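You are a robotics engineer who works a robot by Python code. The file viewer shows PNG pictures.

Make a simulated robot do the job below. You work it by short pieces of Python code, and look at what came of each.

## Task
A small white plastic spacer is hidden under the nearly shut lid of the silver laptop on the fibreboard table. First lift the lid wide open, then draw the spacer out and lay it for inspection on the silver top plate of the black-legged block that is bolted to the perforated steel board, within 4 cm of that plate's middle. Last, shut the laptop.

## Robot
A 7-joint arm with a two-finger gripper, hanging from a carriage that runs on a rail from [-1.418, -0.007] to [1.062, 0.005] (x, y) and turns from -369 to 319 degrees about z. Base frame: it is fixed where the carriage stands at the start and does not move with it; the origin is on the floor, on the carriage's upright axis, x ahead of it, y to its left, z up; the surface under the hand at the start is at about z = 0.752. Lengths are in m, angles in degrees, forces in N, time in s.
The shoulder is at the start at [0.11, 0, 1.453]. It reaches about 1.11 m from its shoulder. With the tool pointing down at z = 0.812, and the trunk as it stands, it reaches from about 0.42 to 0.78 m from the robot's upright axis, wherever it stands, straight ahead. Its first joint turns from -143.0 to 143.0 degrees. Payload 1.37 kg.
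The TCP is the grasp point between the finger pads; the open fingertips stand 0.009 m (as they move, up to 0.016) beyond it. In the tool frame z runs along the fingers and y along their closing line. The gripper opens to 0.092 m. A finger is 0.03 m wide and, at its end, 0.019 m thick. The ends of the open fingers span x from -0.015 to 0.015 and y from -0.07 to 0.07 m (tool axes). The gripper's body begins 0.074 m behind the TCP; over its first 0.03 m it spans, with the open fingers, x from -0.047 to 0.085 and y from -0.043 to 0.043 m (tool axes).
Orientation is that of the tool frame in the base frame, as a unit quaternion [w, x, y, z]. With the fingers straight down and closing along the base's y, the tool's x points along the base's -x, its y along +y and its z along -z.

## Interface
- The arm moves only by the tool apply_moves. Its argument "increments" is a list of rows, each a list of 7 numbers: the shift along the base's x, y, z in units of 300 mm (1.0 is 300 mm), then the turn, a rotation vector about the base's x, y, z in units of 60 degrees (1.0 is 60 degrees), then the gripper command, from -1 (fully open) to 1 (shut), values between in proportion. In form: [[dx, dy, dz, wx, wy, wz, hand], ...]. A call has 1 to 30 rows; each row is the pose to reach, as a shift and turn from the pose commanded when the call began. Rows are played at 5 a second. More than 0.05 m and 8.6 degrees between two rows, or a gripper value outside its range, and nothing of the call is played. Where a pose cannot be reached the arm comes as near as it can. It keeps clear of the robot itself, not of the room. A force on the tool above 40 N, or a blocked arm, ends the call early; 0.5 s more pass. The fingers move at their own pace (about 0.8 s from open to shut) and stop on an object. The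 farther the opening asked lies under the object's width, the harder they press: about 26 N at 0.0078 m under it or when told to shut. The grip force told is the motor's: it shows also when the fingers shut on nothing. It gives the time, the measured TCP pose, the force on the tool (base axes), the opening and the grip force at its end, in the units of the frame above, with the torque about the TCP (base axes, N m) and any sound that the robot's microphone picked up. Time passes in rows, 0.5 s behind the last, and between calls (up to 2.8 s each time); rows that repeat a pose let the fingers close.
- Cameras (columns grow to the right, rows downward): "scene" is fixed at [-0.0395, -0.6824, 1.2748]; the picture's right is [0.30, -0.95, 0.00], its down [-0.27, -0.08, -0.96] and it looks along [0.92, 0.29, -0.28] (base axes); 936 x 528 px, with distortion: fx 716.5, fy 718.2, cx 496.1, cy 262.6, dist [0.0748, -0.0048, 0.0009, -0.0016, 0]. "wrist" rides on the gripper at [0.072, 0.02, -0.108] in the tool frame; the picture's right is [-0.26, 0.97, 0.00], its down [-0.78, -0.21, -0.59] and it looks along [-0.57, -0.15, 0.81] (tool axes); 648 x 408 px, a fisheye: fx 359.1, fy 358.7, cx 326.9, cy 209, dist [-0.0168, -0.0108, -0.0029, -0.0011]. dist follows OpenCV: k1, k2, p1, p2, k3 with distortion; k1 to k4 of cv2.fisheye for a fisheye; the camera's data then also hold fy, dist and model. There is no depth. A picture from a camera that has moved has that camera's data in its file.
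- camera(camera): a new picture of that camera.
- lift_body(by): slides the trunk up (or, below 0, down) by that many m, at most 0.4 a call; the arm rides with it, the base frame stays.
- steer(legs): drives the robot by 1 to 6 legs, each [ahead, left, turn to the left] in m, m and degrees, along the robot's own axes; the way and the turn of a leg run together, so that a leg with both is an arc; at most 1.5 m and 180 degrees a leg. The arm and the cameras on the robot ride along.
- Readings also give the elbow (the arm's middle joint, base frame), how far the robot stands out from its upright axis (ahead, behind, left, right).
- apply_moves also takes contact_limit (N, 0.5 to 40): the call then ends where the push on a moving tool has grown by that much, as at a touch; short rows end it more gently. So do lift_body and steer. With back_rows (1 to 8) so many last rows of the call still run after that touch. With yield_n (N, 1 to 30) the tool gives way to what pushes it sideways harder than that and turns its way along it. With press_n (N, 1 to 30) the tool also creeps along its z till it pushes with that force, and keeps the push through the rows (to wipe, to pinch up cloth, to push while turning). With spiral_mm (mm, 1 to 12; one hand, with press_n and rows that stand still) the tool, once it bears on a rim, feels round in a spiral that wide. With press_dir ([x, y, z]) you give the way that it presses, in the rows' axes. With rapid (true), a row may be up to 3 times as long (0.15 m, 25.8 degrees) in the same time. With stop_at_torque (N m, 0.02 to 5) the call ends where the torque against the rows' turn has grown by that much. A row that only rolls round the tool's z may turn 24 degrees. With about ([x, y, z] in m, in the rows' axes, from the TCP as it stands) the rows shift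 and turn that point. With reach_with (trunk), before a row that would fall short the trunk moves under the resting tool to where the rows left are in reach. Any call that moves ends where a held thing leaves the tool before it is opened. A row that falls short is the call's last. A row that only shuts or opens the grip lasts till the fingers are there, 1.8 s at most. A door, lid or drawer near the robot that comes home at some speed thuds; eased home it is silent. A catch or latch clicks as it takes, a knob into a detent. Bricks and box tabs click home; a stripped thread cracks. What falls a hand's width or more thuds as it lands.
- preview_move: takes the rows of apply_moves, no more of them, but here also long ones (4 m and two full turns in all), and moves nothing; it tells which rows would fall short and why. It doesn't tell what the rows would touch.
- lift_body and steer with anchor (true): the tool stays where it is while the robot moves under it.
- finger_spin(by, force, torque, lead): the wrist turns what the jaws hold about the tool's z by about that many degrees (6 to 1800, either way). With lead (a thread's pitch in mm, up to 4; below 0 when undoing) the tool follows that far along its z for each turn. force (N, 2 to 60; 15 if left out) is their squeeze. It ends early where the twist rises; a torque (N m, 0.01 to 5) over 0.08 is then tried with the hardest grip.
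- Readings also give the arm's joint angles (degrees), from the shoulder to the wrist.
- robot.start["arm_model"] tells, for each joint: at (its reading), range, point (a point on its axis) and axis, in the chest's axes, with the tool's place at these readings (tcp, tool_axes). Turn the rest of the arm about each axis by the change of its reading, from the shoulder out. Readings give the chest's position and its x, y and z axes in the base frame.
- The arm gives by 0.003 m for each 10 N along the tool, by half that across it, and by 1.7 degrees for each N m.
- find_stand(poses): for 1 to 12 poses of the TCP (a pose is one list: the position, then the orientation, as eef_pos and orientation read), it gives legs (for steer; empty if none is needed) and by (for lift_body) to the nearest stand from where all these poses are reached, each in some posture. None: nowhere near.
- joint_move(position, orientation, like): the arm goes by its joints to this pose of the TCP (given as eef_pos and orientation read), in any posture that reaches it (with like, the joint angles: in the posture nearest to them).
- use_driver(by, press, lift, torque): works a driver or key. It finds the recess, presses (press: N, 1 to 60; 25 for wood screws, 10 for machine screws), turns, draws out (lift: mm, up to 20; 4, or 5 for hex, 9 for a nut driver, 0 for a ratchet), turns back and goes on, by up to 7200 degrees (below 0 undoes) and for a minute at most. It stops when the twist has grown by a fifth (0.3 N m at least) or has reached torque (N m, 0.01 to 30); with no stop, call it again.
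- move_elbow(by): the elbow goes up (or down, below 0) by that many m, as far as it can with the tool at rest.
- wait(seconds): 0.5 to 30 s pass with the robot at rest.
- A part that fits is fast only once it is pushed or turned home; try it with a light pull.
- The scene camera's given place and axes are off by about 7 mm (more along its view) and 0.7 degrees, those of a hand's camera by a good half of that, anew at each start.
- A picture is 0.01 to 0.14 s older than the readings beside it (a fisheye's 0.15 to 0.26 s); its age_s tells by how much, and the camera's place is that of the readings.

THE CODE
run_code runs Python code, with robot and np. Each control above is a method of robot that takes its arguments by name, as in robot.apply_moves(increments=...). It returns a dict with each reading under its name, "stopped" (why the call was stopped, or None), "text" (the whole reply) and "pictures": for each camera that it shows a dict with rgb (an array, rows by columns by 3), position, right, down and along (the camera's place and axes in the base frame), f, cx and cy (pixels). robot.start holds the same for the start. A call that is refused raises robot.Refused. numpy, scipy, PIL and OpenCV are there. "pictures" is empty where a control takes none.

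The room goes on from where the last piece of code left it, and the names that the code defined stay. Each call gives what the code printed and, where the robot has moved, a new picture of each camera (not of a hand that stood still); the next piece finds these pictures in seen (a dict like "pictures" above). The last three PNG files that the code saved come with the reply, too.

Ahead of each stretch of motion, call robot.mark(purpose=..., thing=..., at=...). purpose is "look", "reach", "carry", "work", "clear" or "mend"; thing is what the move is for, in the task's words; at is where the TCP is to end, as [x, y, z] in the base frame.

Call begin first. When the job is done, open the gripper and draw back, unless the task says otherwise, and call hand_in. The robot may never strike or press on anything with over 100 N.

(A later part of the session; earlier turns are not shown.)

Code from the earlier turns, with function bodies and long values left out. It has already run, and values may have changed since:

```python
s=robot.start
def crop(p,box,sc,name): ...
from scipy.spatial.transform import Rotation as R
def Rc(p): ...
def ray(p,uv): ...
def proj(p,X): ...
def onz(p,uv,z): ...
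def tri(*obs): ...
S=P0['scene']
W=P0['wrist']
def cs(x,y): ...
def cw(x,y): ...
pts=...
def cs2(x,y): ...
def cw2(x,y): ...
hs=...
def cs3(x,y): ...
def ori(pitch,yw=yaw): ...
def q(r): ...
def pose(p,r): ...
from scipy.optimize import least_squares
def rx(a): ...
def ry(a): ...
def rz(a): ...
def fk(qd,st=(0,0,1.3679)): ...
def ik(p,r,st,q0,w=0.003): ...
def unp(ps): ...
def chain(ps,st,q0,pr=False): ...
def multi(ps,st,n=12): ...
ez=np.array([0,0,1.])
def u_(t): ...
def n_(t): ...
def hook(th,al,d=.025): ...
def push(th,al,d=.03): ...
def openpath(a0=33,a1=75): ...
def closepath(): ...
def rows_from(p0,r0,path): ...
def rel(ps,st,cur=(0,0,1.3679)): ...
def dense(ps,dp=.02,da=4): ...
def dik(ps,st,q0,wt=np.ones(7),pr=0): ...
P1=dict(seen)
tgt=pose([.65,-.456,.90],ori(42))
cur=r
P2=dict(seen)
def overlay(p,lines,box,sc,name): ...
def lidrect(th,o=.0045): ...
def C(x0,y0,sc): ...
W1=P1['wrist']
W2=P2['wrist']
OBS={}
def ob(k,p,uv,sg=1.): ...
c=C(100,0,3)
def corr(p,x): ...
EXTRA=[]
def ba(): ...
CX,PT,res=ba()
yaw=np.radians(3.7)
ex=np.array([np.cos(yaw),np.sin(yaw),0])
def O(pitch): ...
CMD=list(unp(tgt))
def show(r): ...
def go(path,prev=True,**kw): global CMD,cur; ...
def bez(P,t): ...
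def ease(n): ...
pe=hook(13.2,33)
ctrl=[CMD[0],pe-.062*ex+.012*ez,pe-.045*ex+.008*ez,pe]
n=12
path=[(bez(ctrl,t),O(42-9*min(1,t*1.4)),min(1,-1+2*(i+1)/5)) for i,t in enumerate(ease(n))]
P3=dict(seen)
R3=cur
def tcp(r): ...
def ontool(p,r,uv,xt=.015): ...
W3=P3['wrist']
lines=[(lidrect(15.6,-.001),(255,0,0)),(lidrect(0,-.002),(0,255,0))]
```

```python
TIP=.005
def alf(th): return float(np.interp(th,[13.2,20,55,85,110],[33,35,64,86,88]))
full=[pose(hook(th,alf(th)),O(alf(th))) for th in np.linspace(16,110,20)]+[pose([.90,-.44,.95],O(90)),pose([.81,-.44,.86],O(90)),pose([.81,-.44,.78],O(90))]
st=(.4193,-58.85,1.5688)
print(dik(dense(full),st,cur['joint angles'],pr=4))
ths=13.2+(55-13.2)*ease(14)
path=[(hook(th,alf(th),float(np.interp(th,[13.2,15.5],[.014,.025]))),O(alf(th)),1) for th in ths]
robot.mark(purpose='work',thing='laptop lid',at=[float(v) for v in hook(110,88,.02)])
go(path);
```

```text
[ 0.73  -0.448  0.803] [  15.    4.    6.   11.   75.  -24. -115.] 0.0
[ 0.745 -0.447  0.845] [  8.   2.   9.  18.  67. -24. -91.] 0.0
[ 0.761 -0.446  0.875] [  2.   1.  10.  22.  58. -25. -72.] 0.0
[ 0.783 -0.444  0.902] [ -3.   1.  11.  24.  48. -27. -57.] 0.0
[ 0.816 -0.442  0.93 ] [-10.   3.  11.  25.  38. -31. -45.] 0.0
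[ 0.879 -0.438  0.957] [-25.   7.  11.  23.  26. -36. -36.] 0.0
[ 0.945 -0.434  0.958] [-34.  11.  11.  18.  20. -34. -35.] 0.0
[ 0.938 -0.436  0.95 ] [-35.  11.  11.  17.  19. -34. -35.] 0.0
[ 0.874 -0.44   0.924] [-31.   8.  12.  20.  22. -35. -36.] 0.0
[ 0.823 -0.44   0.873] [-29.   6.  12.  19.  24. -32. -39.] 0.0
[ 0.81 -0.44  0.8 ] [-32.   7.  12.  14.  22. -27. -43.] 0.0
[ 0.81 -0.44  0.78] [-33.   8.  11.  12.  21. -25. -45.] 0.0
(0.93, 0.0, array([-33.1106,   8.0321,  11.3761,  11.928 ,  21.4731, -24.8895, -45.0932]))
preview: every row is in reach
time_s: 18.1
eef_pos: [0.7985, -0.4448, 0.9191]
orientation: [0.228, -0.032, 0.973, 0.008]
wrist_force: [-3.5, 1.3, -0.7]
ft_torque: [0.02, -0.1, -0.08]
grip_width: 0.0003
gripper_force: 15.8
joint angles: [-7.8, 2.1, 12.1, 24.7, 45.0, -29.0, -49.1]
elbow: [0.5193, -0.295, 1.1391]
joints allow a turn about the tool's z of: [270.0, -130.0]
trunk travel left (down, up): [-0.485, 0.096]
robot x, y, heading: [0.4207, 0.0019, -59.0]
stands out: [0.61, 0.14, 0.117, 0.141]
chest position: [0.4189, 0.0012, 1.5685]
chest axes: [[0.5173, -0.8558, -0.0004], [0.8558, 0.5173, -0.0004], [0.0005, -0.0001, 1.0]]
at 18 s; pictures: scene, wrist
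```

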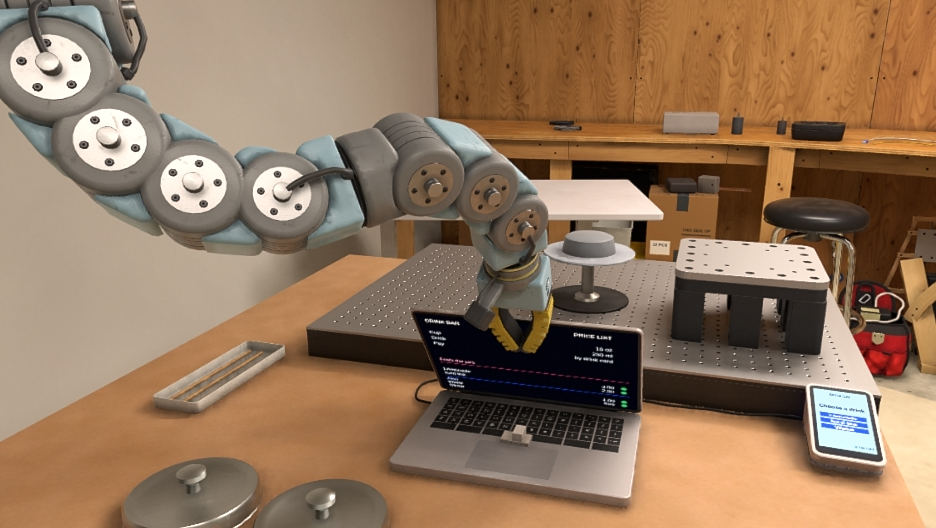

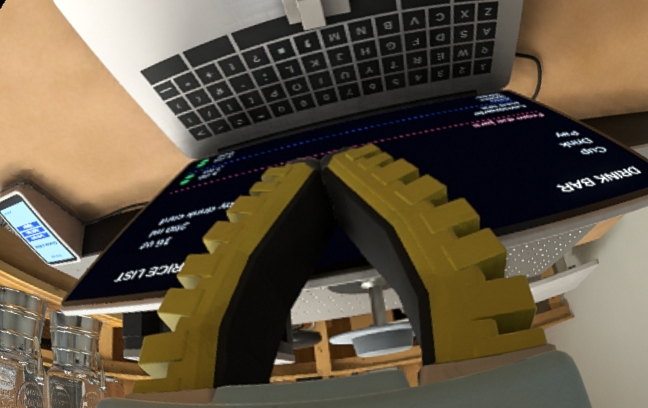

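```python
P4=dict(seen);R4=cur
ths=55+(111-55)*ease(15)
path=[(hook(th,alf(th),float(np.interp(th,[60,95],[.025,.018]))),O(alf(th)),1) for th in ths]
robot.mark(purpose='work',thing='laptop lid',at=[float(v) for v in path[-1][0]])
go(path)
P5=cur['pictures'];R5=cur
lines=[(lidrect(111,-.001),(255,0,0)),(lidrect(0,-.002),(0,255,0))]
overlay(corr(P5['scene'],CX),lines,(370,220,720,520),4,'a.png')
```

```text
preview: every row is in reach
time_s: 21.6
eef_pos: [0.9817, -0.432, 0.956]
orientation: [0.02, -0.032, 0.999, 0.0]
wrist_force: [-0.7, 0.1, 0.0]
ft_torque: [0.01, 0.03, -0.02]
grip_width: 0.0003
gripper_force: 16.1
joint angles: [-38.9, 13.9, 10.9, 13.8, 17.6, -32.3, -35.6]
elbow: [0.7813, -0.3125, 1.2333]
joints allow a turn about the tool's z of: [210.0, -130.0]
trunk travel left (down, up): [-0.485, 0.096]
robot x, y, heading: [0.4207, 0.0019, -59.0]
stands out: [0.725, 0.14, 0.312, 0.126]
chest position: [0.4192, 0.0012, 1.5684]
chest axes: [[0.5174, -0.8557, -0.0001], [0.8557, 0.5174, -0.0001], [0.0002, -0.0001, 1.0]]
Traceback (most recent call last):
  File "code17", line 9, in <module>
    overlay(corr(P5['scene'],CX),lines,(370,220,720,520),4,'a.png')
                 ~~^^^^^^^^^
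KeyError: 'scene'
at 22 s; pictures: scene, wrist
```

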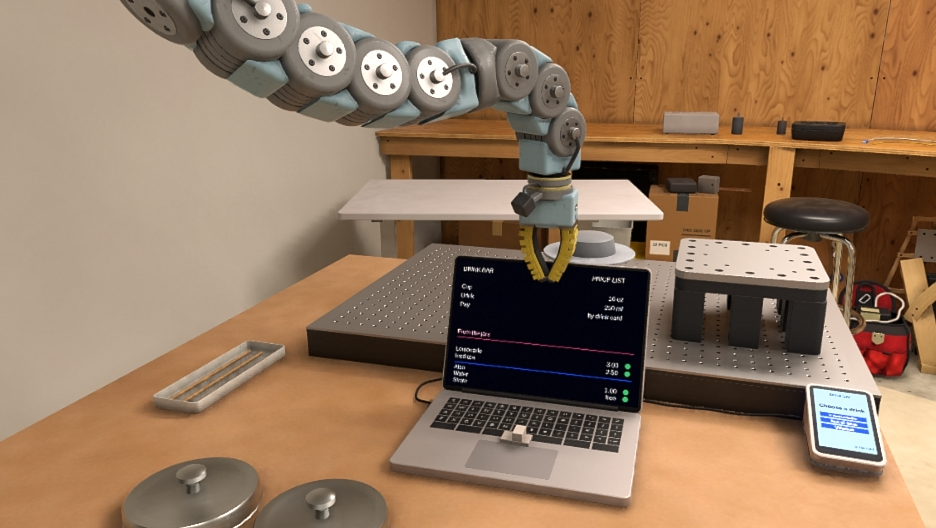

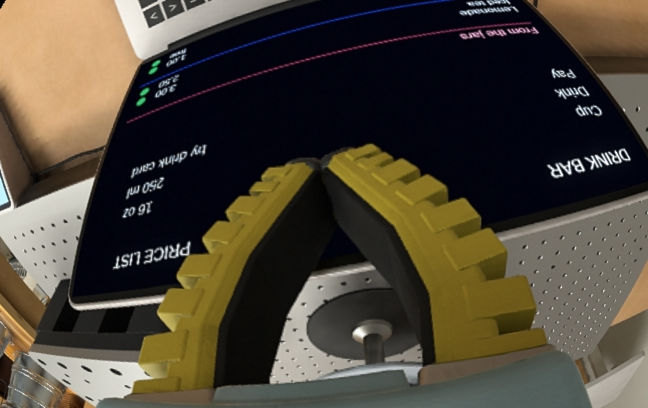

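```python
P5=dict(seen)
overlay(corr(P5['scene'],CX),lines,(370,220,720,520),4,'a.png')
crop(P5['scene'],(485,412,550,457),20,'b.png')
crop(P4['wrist'],(120,0,540,170),4,'c.png')
```

```text
at 22 s; pictures: a.png, b.png, c.png
```

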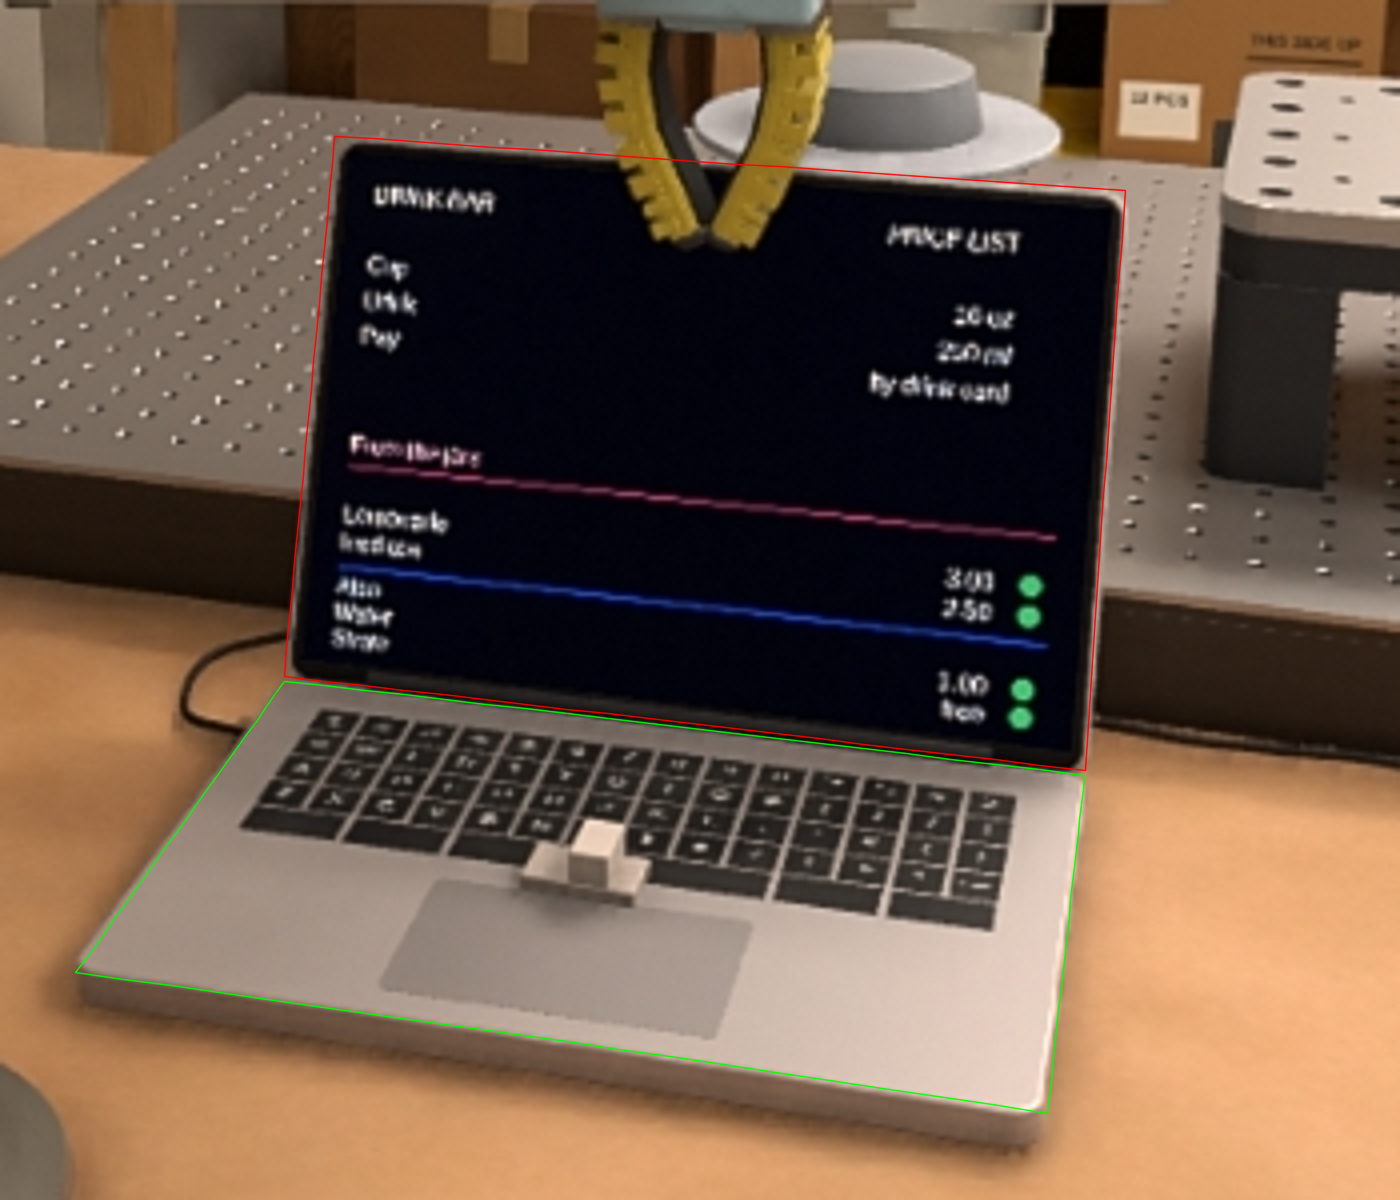

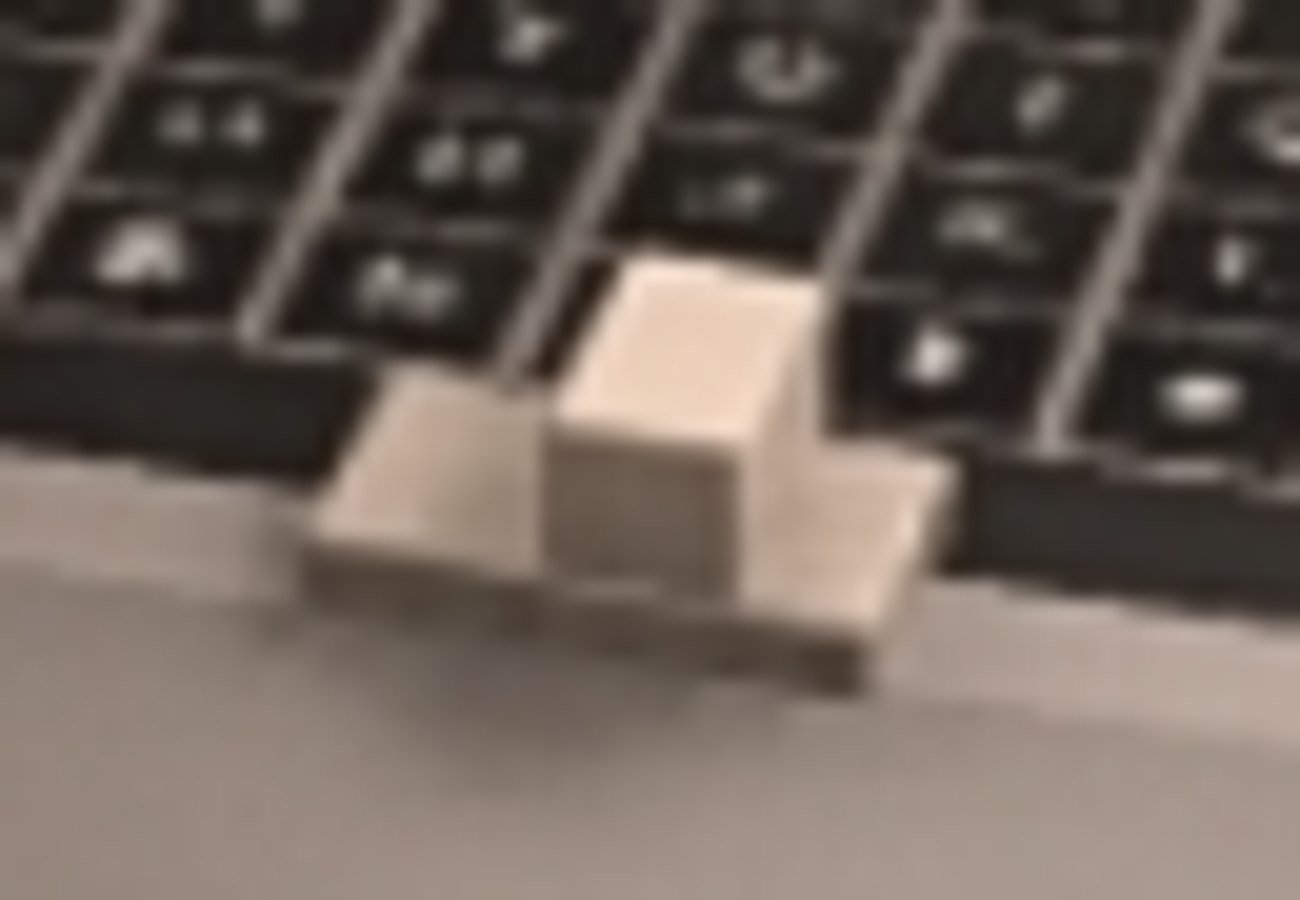

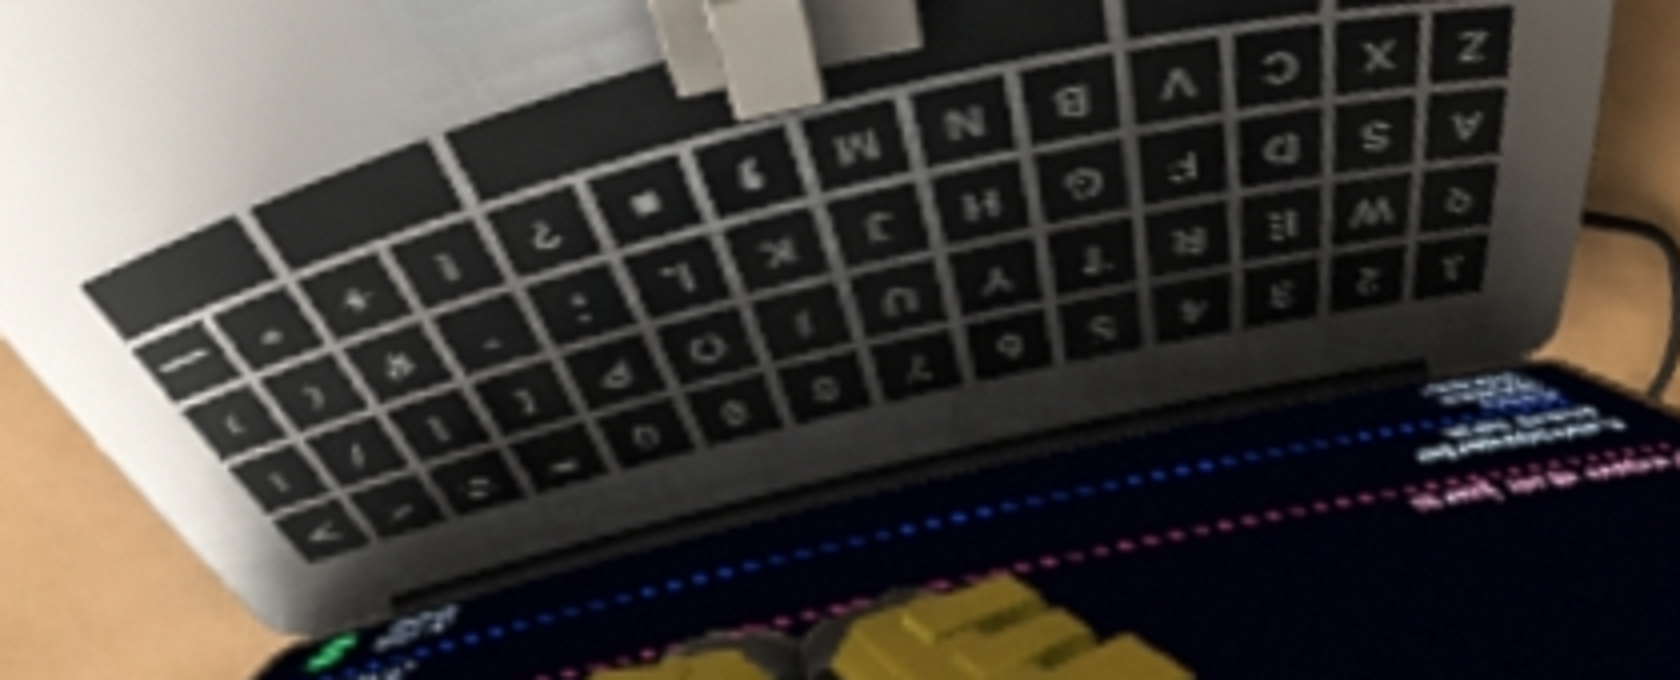

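```python
S5=P5['scene'];W4=P4['wrist'];W5=P5['wrist']
a=C(485,412,20);b=C(120,0,4);c=C(300,30,6);d=C(370,220,4);e=C(250,100,7)
ob('ribBL',S5,a(628,255),.4);ob('ribBL',W4,b(824,99),.6)
ob('ribBR',S5,a(828,285),.4);ob('ribBR',W4,b(737,121),.6)
ob('ribFL',S5,a(545,418),.4);ob('ribFL',W2,c(304,293),.6)
ob('ribFR',S5,a(745,445),.4);ob('ribFR',W2,c(203,317),.6);ob('ribFR',W4,b(706,5),.8)
ob('plBL',S5,a(392,368),.4);ob('plBL',W4,b(922,44),.6)
ob('plBR',S5,a(957,458),.4);ob('plBR',W4,b(679,99),.6)
ob('keyL',S5,d(240,827),.5);ob('keyR',S5,d(994,930),.5);ob('keyR',W4,b(80,286),.6)
ob('keyBL',S5,d(324,709),.5);ob('keyBL',W4,b(1481,291),.6)
ob('keyBR',S5,d(1016,796),.5);ob('keyBR',W4,b(311,564),.6)
ob('spL',W3,e(922,207),.6);ob('spR',W3,e(438,314),.6)
ob('keyL',W3,(539,103),1);ob('keyR',W3,(156,191),1)
ob('g1',S5,d(1031,586),.4);ob('g1',W5,(141,101),.8)
ob('g4',S5,d(1020,718),.4);ob('g4',W5,(156,63.5),.8)
EXTRA.append(lambda X,x:ontool(corr(W3,x),R3,(320,164))[1]/.0005)
CX,PT,res=ba();print(CX,np.degrees(CX[3:6]),np.degrees(CX[9:]));print(np.round(res,1))
for k,v in PT.items():print(k,v)
rib=np.mean([PT[k] for k in('ribBL','ribBR','ribFL','ribFR')],0);print('rib',rib)
pp,rr=tcp(R5)
print('tip in scene',ontool(corr(S5,CX),R5,d(706,246)),ontool(corr(S5,CX),R5,d(752,251)),ontool(corr(S5,CX),R5,d(660,243)),ontool(corr(S5,CX),R5,d(722,251)))
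```

```text
[-0.0027  0.0027  0.0024  0.0016 -0.0013 -0.0033 -0.0047 -0.0015  0.009  -0.0015  0.0017  0.0018] [ 0.0945 -0.0754 -0.1863] [-0.0858  0.097   0.1033]
[-0.7  0.7  0.3  0.2 -0.2 -0.4 -1.9 -0.6  3.6 -0.3  0.4  0.4  0.4 -0.3  0.   0.1  0.4 -0.4 -0.9  0.2  1.5  1.3 -1.1  0.4  0.2 -0.2  0.2 -0.3  0.1
 -0.2  0.2 -0.3 -0.2  0.1 -0.1  0.3 -0.8 -0.1  1.7  1.3 -0.8 -0.  -0.2 -0.2  0.1 -0.4 -0.   0.3 -0.  -0.2  0.3  0.1 -0.2 -0.  -0.   0.1 -0.1  0.1
  0.1 -0.2  0.2  0.  -0.2 -0.1  0.1  0.1 -0.2 -0.2  0.4 -0.   0.   0.1 -0.1 -0.3  0.3  0.1  0.3 -0.  -0.2 -0.1  0.3 -0.3 -0.3  0.4 -0.6  0.2  0.
 -0.1 -0.1  0.6 -1.5 -0.1 -0.3 -0.2 -0.6  0.7  0.   0.2 -0.8  0.3  0.2 -0.1 -1.7  3.   0.1 -0.4  0.2 -0.4  0.9 -1.4  0.1 -0.7 -0.2  0.4 -0.6  0.5
  0.   0.2 -0.1  0.3  0.1  0.6  0.3 -0.4 -0.3  1.2  0.6 -1.   0.6 -1.1 -0.7 -0.9  1.4 -0.2  0.5 -0.4  1.3 -0.3  0.4 -0.5  0.1  0.5  0.2  0.4  0.1
  0.7 -0.5  1.1  1.  -0.3  0.7 -0.1  0.4 -0.2  0.9 -0.3  0.4 -0.4 -1.7 -0.5 -0.9 -0.   0.3 -0.4  0.1 -0.4 -1.5  0.7 -1.   0.9 -0.6  0.3 -0.5  0.5
  0.8  0.3]
lidFL [ 0.7124 -0.2952  0.8312]
lidFR [ 0.7336 -0.6031  0.8289]
lidBL [ 0.9165 -0.2836  0.7747]
lidBR [ 0.9369 -0.5925  0.7728]
baseFL [ 0.7046 -0.2958  0.7667]
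baseFR [ 0.7251 -0.603   0.7636]
hFL [ 1.1518 -0.6345  0.9328]
hFM [ 1.1546 -0.7298  0.9325]
hFR [ 1.1563 -0.8245  0.9328]
hBR [ 1.3444 -0.8196  0.9336]
hBM [ 1.3431 -0.7251  0.9335]
hML [ 1.2466 -0.6325  0.9327]
hMR [ 1.251  -0.8221  0.933 ]
spL [ 0.7922 -0.4191  0.7679]
spR [ 0.7934 -0.458   0.7675]
keyL [ 0.8011 -0.3126  0.7681]
keyR [ 0.8209 -0.5756  0.7658]
padFL [ 0.7367 -0.3886  0.7564]
padFR [ 0.7334 -0.502   0.7629]
brdT [0.9974 0.0027 0.8062]
brdB [0.9981 0.004  0.7535]
ribBL [ 0.8178 -0.4357  0.7837]
ribBR [ 0.8186 -0.4497  0.7834]
ribFL [ 0.7992 -0.4346  0.7806]
ribFR [ 0.797  -0.4493  0.7823]
plBL [ 0.8181 -0.4183  0.7719]
plBR [ 0.8192 -0.4587  0.7716]
keyBL [ 0.8998 -0.305   0.7657]
keyBR [ 0.9136 -0.5699  0.7663]
g1 [ 0.9588 -0.5651  0.8275]
g4 [ 0.9421 -0.5661  0.7823]
rib [ 0.8081 -0.4423  0.7825]
tip in scene [ 0.015  -0.0041  0.0107] [ 0.015  -0.0217  0.0113] [0.015  0.0135 0.0109] [ 0.015  -0.0103  0.0122]
at 22 s; pictures: none, as the robot has not moved
```

```python
pe=np.array([.806,-.441,.818])
ctrl=[CMD[0],CMD[0]-.09*ex-.02*ez,pe+.08*ez,pe]
path=[(bez(ctrl,t),O(88+2*t),1-.7*min(1,t*1.6)) for t in ease(11)]
robot.mark(purpose='reach',thing='white plastic spacer',at=[.806,-.441,.786])
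go(path);
```

```text
preview: every row is in reach
time_s: 24.1
eef_pos: [0.8068, -0.4401, 0.8197]
orientation: [-0.001, -0.032, 0.999, -0.001]
wrist_force: [-0.1, 0.8, 0.2]
ft_torque: [0.01, 0.02, 0.02]
grip_width: 0.0303
gripper_force: 2.7
joint angles: [-30.9, 6.6, 12.2, 16.0, 22.8, -28.6, -42.0]
elbow: [0.6393, -0.3042, 1.1376]
joints allow a turn about the tool's z of: [230.0, -130.0]
trunk travel left (down, up): [-0.485, 0.096]
robot x, y, heading: [0.4207, 0.0019, -59.0]
stands out: [0.644, 0.14, 0.163, 0.126]
chest position: [0.4193, 0.0011, 1.5684]
chest axes: [[0.5174, -0.8558, 0.0], [0.8558, 0.5174, 0.0], [0.0, 0.0, 1.0]]
at 24 s; pictures: scene, wrist
```

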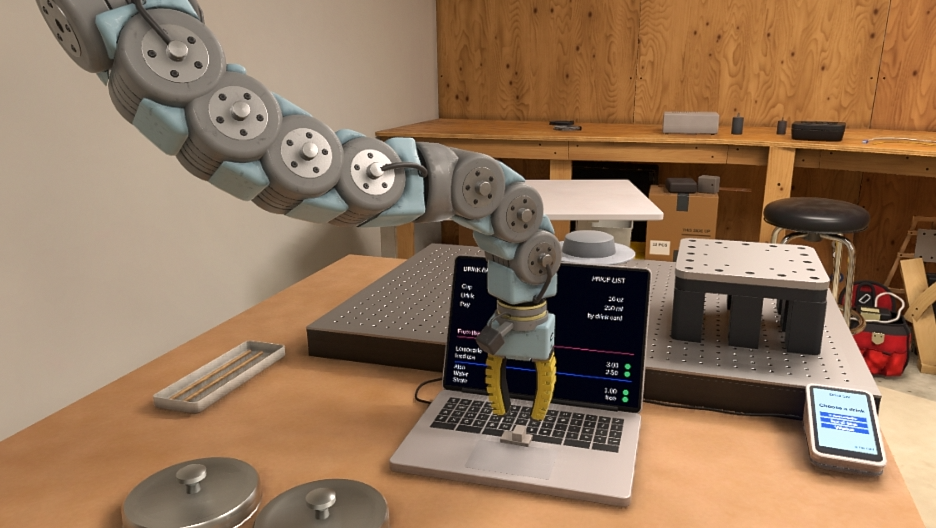

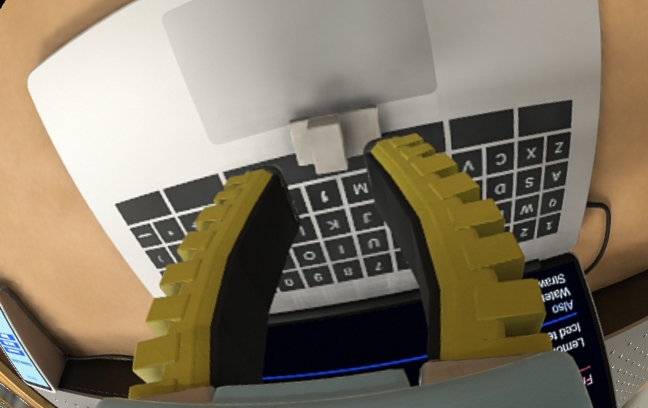

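```python
P6=dict(seen);R6=cur;W6=P6['wrist'];S6=P6['scene']
crop(W6,(240,85,440,215),7,'a.png')
crop(S6,(480,385,560,455),14,'b.png')
print(W6['position'],tcp(R6)[0]+tcp(R6)[1].apply([.072,.02,-.108]))
print(robot.camera(camera='wrist')['text'])
```

```text
[ 0.7352 -0.4255  0.9276] [ 0.7339 -0.4245  0.9278]
taken
at 24 s; pictures: a.png, b.png
```

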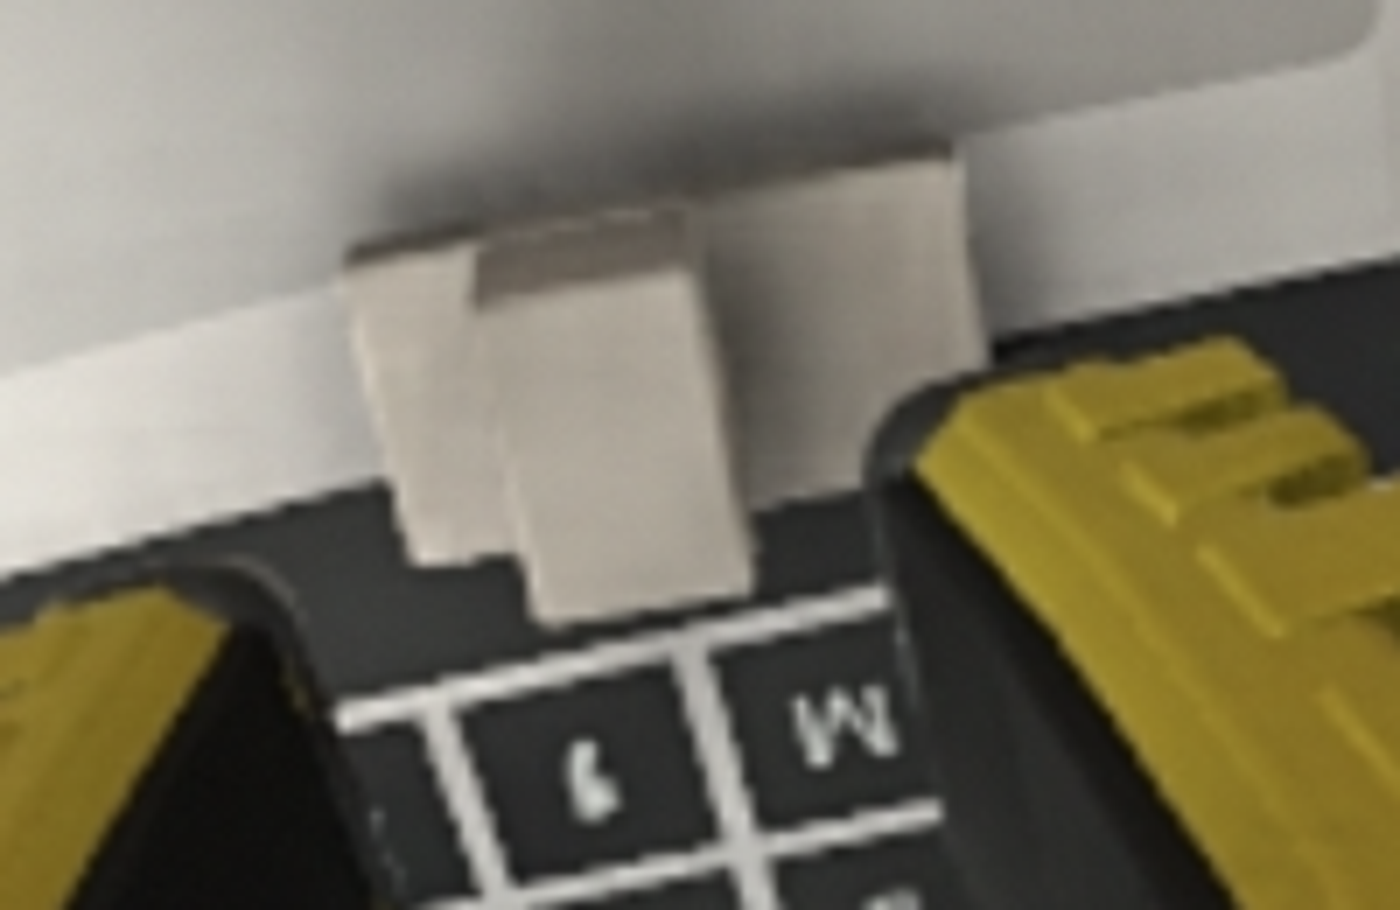

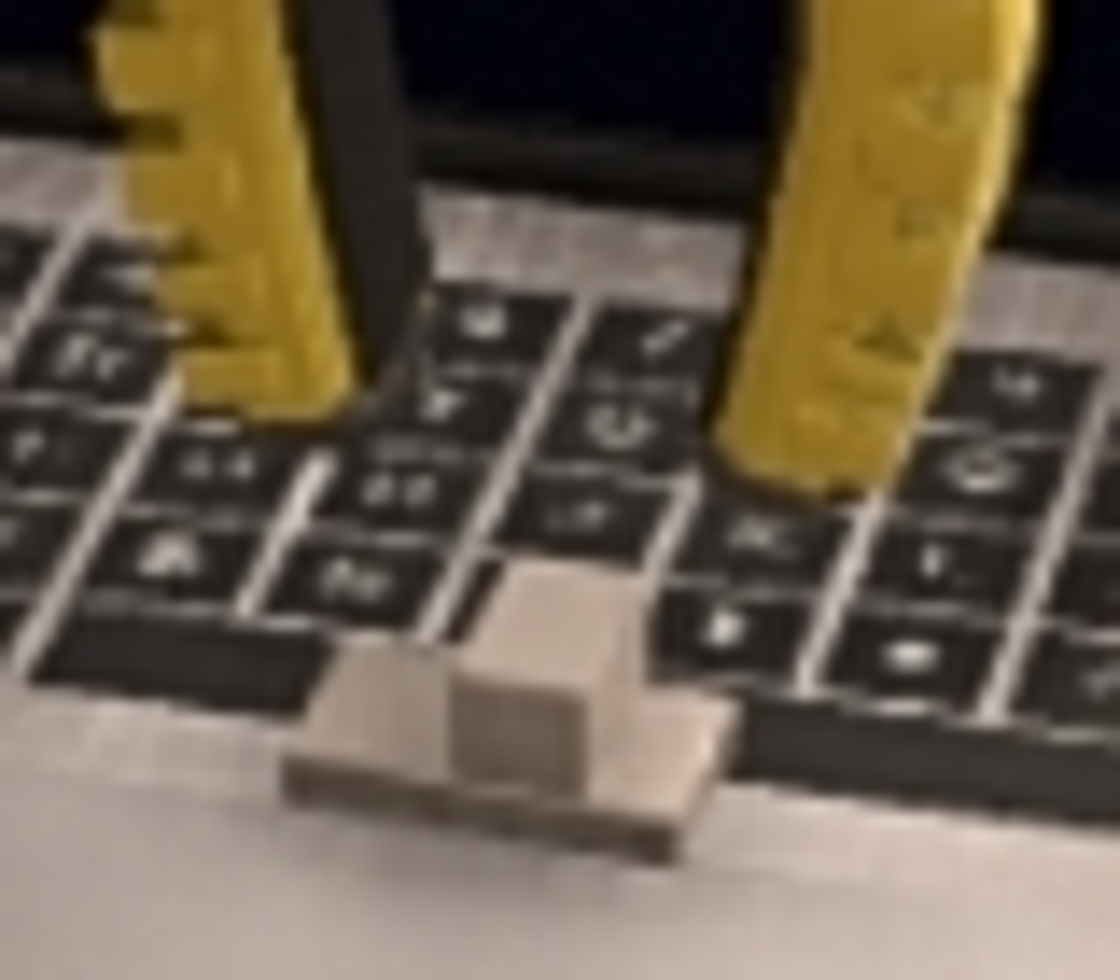

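```python
a=C(240,85,7);b=C(480,385,14)
ob('ribFL',W6,a(692,267),.5);ob('ribFR',W6,a(474,310),.5);ob('ribBL',W6,a(752,593),.5);ob('ribBR',W6,a(538,632),.5);ob('plBR',W6,a(412,572),.5)
ob('plFL',W6,a(957,155),.5);ob('plFR',W6,a(342,270),.5);ob('plFL',S6,b(280,757),.4);ob('plFR',S6,b(682,825),.4)
ob('keyL',W6,(572,99),.7);ob('keyR',W6,(115,204),.7);ob('keyBL',W6,(556,236),.8)
CX,PT,res=ba();print(CX,np.degrees(CX[3:6]),np.degrees(CX[9:]),np.abs(res).max())
for k,v in PT.items():
    if k[:2] in('ri','pl','sp','ke') or k[0]=='h':print(k,v)
rib=np.mean([PT[k] for k in('ribBL','ribBR','ribFL','ribFR')],0);print('rib',rib)
dv=PT['plFL']-PT['plFR'];print('yaw',np.degrees(np.arctan2(-dv[0],dv[1])))
w=corr(W6,CX);dv=onz(w,a(957,155),.771)-onz(w,a(342,270),.771);print(np.degrees(np.arctan2(-dv[0],dv[1])))
R6b=dict(R6);R6b['eef_pos']=list(np.array(W6['position'])-tcp(R6)[1].apply([.0718,.0195,-.1084]));print(R6b['eef_pos'])
print('wrist tips',[ontool(w,R6b,a(*uv)) for uv in[(915,460),(228,628),(965,400),(160,588)]])
print('scene tips',[ontool(corr(S6,CX),R6b,b(*uv)) for uv in[(358,398),(712,438),(310,422),(770,485),(790,510)]])
```

```text
[-0.001   0.0013  0.0027  0.001  -0.0029 -0.0045 -0.0037  0.0008  0.0075  0.0028 -0.0008  0.    ] [ 0.058  -0.1649 -0.2556] [ 0.159  -0.0451  0.001 ] 4.427964299535793
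hFL [ 1.1511 -0.634   0.9342]
hFM [ 1.1536 -0.7291  0.9341]
hFR [ 1.1553 -0.8238  0.9345]
hBR [ 1.3423 -0.8183  0.935 ]
hBM [ 1.3413 -0.7241  0.9348]
hML [ 1.2456 -0.6319  0.934 ]
hMR [ 1.2493 -0.821   0.9346]
spL [ 0.7908 -0.419   0.7693]
spR [ 0.7922 -0.4579  0.7688]
keyL [ 0.8045 -0.3115  0.7671]
keyR [ 0.8196 -0.576   0.7677]
ribBL [ 0.8166 -0.437   0.7857]
ribBR [ 0.8166 -0.4507  0.7859]
ribFL [ 0.7948 -0.4367  0.7843]
ribFR [ 0.7949 -0.4499  0.7846]
plBL [ 0.8178 -0.4183  0.7729]
plBR [ 0.8169 -0.4597  0.7743]
keyBL [ 0.9033 -0.3047  0.7643]
keyBR [ 0.9129 -0.5701  0.7678]
plFL [ 0.7952 -0.4197  0.7722]
plFR [ 0.7953 -0.4595  0.7721]
rib [ 0.8057 -0.4436  0.7851]
yaw 0.13765050298050388
0.08140363552574606
[np.float64(0.8078908221699713), np.float64(-0.44058879249509775), np.float64(0.8190899879582834)]
wrist tips [array([ 0.015 ,  0.0146, -0.0003]), array([ 0.015 , -0.0186, -0.0005]), array([0.015 , 0.0176, 0.0047]), array([ 0.015 , -0.0231,  0.0056])]
scene tips [array([0.015 , 0.0141, 0.0059]), array([ 0.015 , -0.0203,  0.0055]), array([0.015 , 0.0188, 0.009 ]), array([ 0.015 , -0.026 ,  0.0096]), array([ 0.015, -0.028,  0.012])]
at 24 s; pictures: none, as the robot has not moved
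```

```python
pg=np.array([.8055,-.4414,.785]);p0=CMD[0].copy()
path=[(p0+(pg-p0)*t,ori(90,yaw*(1-min(1,1.5*t))),.3+.1*t) for t in ease(6)]
path+=[(pg,ori(90,0),g) for g in(.55,.7,.86,.86)]
robot.mark(purpose='reach',thing='white plastic spacer',at=[float(v) for v in pg])
go(path,contact_limit=5);
```

```text
preview: every row is in reach
time_s: 26.2
eef_pos: [0.8061, -0.4411, 0.7886]
orientation: [0.0, 0.0, 1.0, -0.001]
wrist_force: [0.0, -0.4, 1.8]
ft_torque: [0.01, 0.03, 0.03]
grip_width: 0.0286
gripper_force: 2.3
joint angles: [-31.6, 7.5, 11.4, 13.2, 21.3, -26.0, -41.0]
elbow: [0.6461, -0.3021, 1.1324]
joints allow a turn about the tool's z of: [220.0, -130.0]
trunk travel left (down, up): [-0.485, 0.096]
robot x, y, heading: [0.4207, 0.0019, -59.0]
stands out: [0.641, 0.14, 0.158, 0.126]
chest position: [0.4193, 0.0011, 1.5684]
chest axes: [[0.5174, -0.8557, 0.0], [0.8557, 0.5174, 0.0], [0.0, 0.0, 1.0]]
stopped in row 6: the force on the tool changed by as much as was asked; the commanded pose now lies on the row's line, as far along as the tool got
at 26 s; pictures: scene, wrist
```

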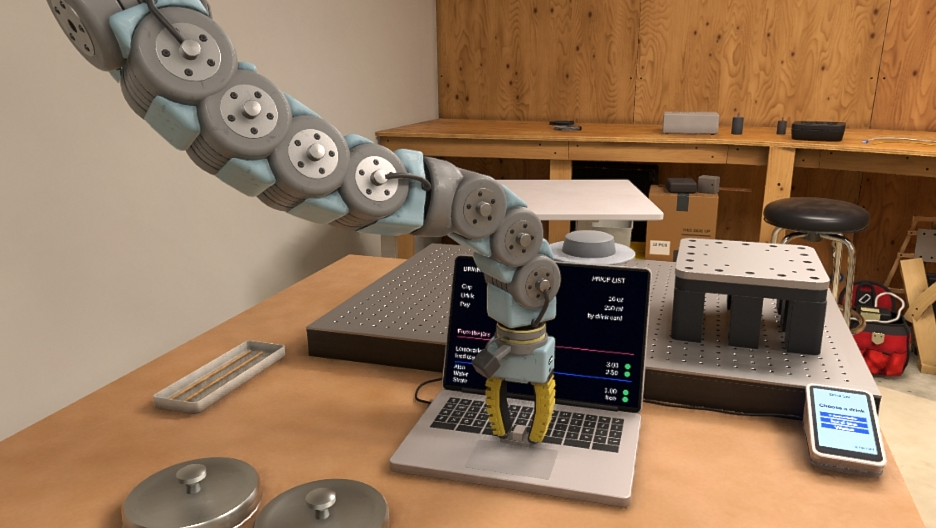

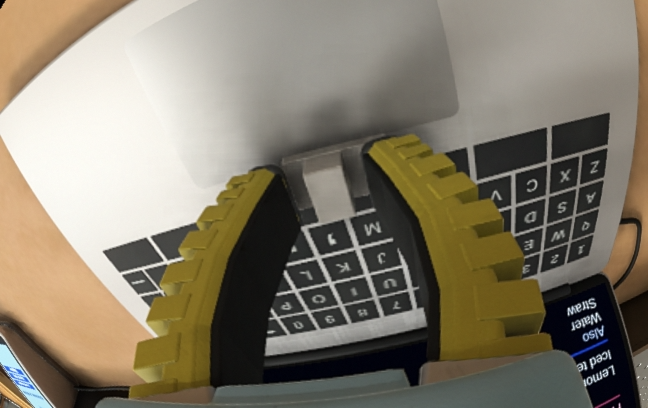

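```python
P7=dict(seen)
CMD=[np.array([.8055,-.4414,.788]),ori(90,0)];pg=CMD[0].copy()
robot.mark(purpose='reach',thing='white plastic spacer',at=[float(v) for v in pg])
go([(pg-dz*ez,CMD[1],g) for g,dz in((.55,0),(.7,.0004),(.87,.0008),(.87,.0008))],prev=False);
```

```text
time_s: 27.6
eef_pos: [0.8063, -0.4414, 0.7888]
orientation: [-0.001, 0.001, 1.0, 0.001]
wrist_force: [-0.2, 3.2, 6.8]
ft_torque: [0.04, 0.02, -0.03]
grip_width: 0.0123
gripper_force: 16.5
joint angles: [-31.6, 7.6, 11.4, 13.1, 21.4, -26.0, -41.3]
elbow: [0.6432, -0.3054, 1.1321]
joints allow a turn about the tool's z of: [220.0, -130.0]
trunk travel left (down, up): [-0.485, 0.096]
robot x, y, heading: [0.4207, 0.0019, -59.0]
stands out: [0.643, 0.14, 0.158, 0.126]
chest position: [0.4195, 0.0012, 1.5685]
chest axes: [[0.5174, -0.8557, 0.0], [0.8557, 0.5174, 0.0003], [-0.0002, -0.0002, 1.0]]
at 28 s; pictures: scene, wrist
```

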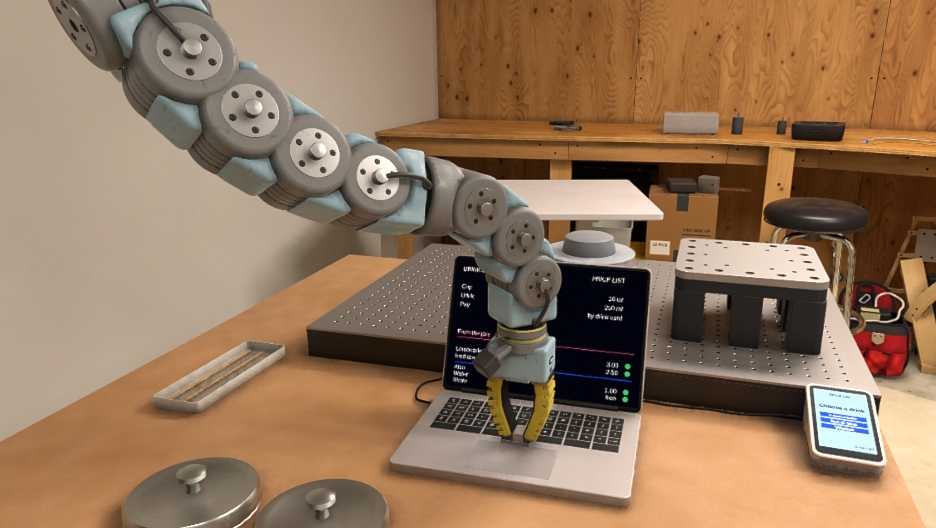

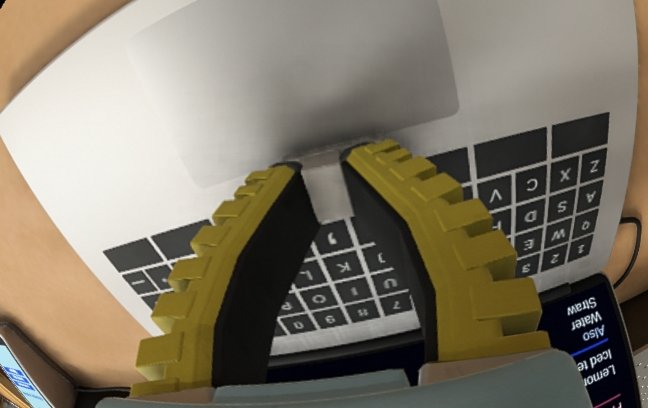

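```python
P8=dict(seen);R8=cur
BC=np.array([1.248,-.725,.934])
st=(.4193,-58.85,1.5685)
for xc in(.96,1.0,1.05):
    dx=xc-.42
    pe=np.array([BC[0]-dx,BC[1],1.04])
    ctrl=[CMD[0],CMD[0]+.14*ez,pe+[.03,.1,-.02],pe]
    ps=[pose(bez(ctrl,t),ori(90,0)) for t in ease(30)]
    m,e,x=dik(ps,st,cur['joint angles']);print(xc,'carry',m,e,np.round(x))
    print('  ',robot.preview_move(increments=rows_from(*CMD,[(*unp(p),.87) for p in ps[1::2]]+[(pe-ez*d,ori(90,0),.87) for d in(.02,.04,.06,.08,.09,.1)]))['text'])
    for zc in(1.5685,1.62,1.66):
      for x3 in(xc,.8,.6):
        ps=[pose(pe+[x3-.42,0,zc-1.5685],ori(90,0)),pose([1.05,-.43,1.05],O(90)),pose([1.05,-.43,.97],O(90))]+[pose(push(th,90),O(90)) for th in np.linspace(115,0,12)]
        m,e,x2=dik(dense(ps),(x3,-58.85,zc),x);print('   close',zc,x3,m,e,np.round(x2))
```

```text
0.96 carry 0.93 0.0 [-14.  23.  16.   4.  11. -29. -77.]
   would fall short: row 19, 20, 21 (row 19: the arm can't take that pose from this posture; short by 0.021 m and 0.0 degrees; the last pose is in reach with the trunk moved by -0.05 m; with reach_with the robot looks for a place from which the rows are in reach)
   close 1.5685 0.96 1.0 0.0042 [  12.    2.   26.   10.   60.  -22. -115.]
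   close 1.5685 0.8 1.0 0.0039 [ -5.  -4.  28.  17.  61. -22. -77.]
   close 1.5685 0.6 1.0 0.0315 [-29.  -2.  25.  18.  53. -24. -48.]
   close 1.62 0.96 1.0 0.0077 [  14.    9.   22.    1.   52.  -17. -138.]
   close 1.62 0.8 1.0 0.0028 [-18.  -3.  25.  12.  64. -19. -84.]
   close 1.62 0.6 0.99 0.0 [-29.  -0.  20.  14.  45. -21. -57.]
   close 1.66 0.96 1.0 0.0061 [  61.   13.    3.   -0.    7.  -13. -132.]
   close 1.66 0.8 0.92 0.0001 [-22.   1.  22.   6.  66. -16. -99.]
   close 1.66 0.6 0.94 0.0001 [-31.   3.  17.   9.  44. -18. -66.]
1.0 carry 0.94 0.0 [-14.  21.  19.   6.  17. -31. -79.]
   would fall short: row 21 (row 21: the arm can't take that pose from this posture; short by 0.011 m and 0.0 degrees; the last pose is in reach with the trunk moved by -0.05 m; with reach_with the robot looks for a place from which the rows are in reach)
   close 1.5685 1.0 1.0 0.0036 [  15.    5.   26.    7.   57.  -22. -128.]
   close 1.5685 0.8 1.0 0.0253 [ -5.  -4.  28.  17.  61. -22. -77.]
   close 1.5685 0.6 1.0 0.04 [-28.  -2.  24.  18.  52. -24. -49.]
   close 1.62 1.0 1.0 0.005 [  37.   12.   15.    1.   33.  -16. -142.]
   close 1.62 0.8 1.0 0.0122 [-13.  -2.  24.  12.  60. -19. -85.]
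   close 1.62 0.6 1.0 0.009 [-25.   0.  18.  14.  41. -22. -58.]
   close 1.66 1.0 0.97 0.0274 [  70.   10.    1.    7.    2.  -19. -134.]
   close 1.66 0.8 0.97 0.0001 [-15.   1.  21.   7.  59. -17. -98.]
   close 1.66 0.6 0.95 0.0 [-27.   3.  16.   9.  40. -18. -67.]
1.05 carry 0.95 0.0 [-12.  19.  21.   8.  22. -32. -81.]
   every row is in reach
   close 1.5685 1.05 1.0 0.0033 [  31.   12.   21.    1.   40.  -19. -147.]
   close 1.5685 0.8 1.0 0.0303 [ -5.  -4.  28.  17.  61. -22. -77.]
   close 1.5685 0.6 1.0 0.0375 [-28.  -2.  25.  18.  52. -24. -49.]
   close 1.62 1.05 1.0 0.0059 [  76.   15.   -0.   -0.   -0.  -15. -138.]
   close 1.62 0.8 1.0 0.0174 [-12.  -2.  24.  12.  59. -20. -85.]
   close 1.62 0.6 1.0 0.0113 [-25.   0.  18.  14.  41. -22. -58.]
   close 1.66 1.05 0.96 0.1217 [  60.    4.    7.   18.   10.  -27. -127.]
   close 1.66 0.8 0.98 0.0 [-13.   2.  20.   7.  57. -17. -98.]
   close 1.66 0.6 0.96 0.0 [-26.   3.  16.  10.  39. -19. -67.]
at 28 s; pictures: scene, wrist
```

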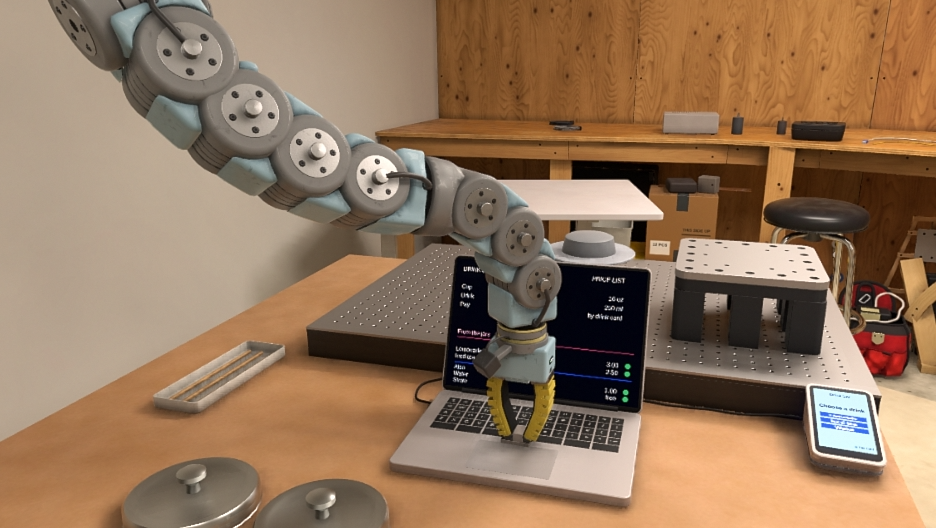

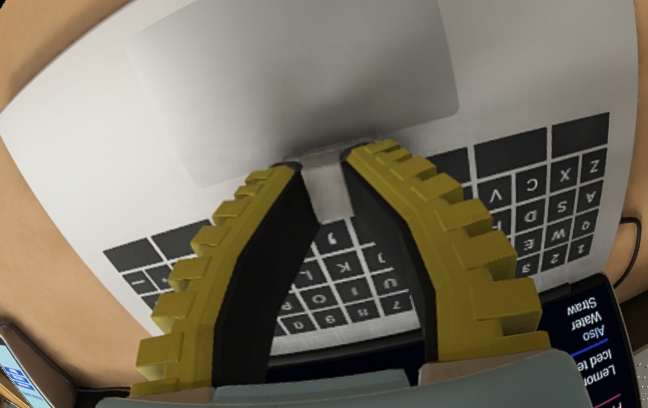

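```python
robot.mark(purpose='carry',thing='white plastic spacer',at=[1.248,-.725,.955])
p0=CMD[0].copy()
go([(p0+.04*t*ez,CMD[1],.87) for t in ease(4)],prev=False)
sc=robot.camera(camera='scene')['pictures']['scene'];crop(sc,(470,360,570,455),10,'a.png')
wr=robot.camera(camera='wrist')['pictures']['wrist'];crop(wr,(240,110,440,240),6,'b.png')
```

```text
time_s: 28.8
eef_pos: [0.8035, -0.4422, 0.8267]
orientation: [-0.002, 0.001, 1.0, 0.001]
wrist_force: [-0.1, 0.2, -0.1]
ft_torque: [0.0, 0.0, 0.0]
grip_width: 0.0104
gripper_force: 13.9
joint angles: [-29.4, 6.3, 11.9, 16.8, 22.5, -29.4, -38.5]
elbow: [0.6312, -0.3065, 1.1412]
joints allow a turn about the tool's z of: [230.0, -130.0]
trunk travel left (down, up): [-0.485, 0.096]
robot x, y, heading: [0.4207, 0.0019, -59.0]
stands out: [0.643, 0.14, 0.158, 0.126]
chest position: [0.4193, 0.0011, 1.5684]
chest axes: [[0.5174, -0.8558, 0.0], [0.8558, 0.5174, 0.0], [0.0, 0.0, 1.0]]
at 29 s; pictures: scene, wrist, a.png, b.png
```

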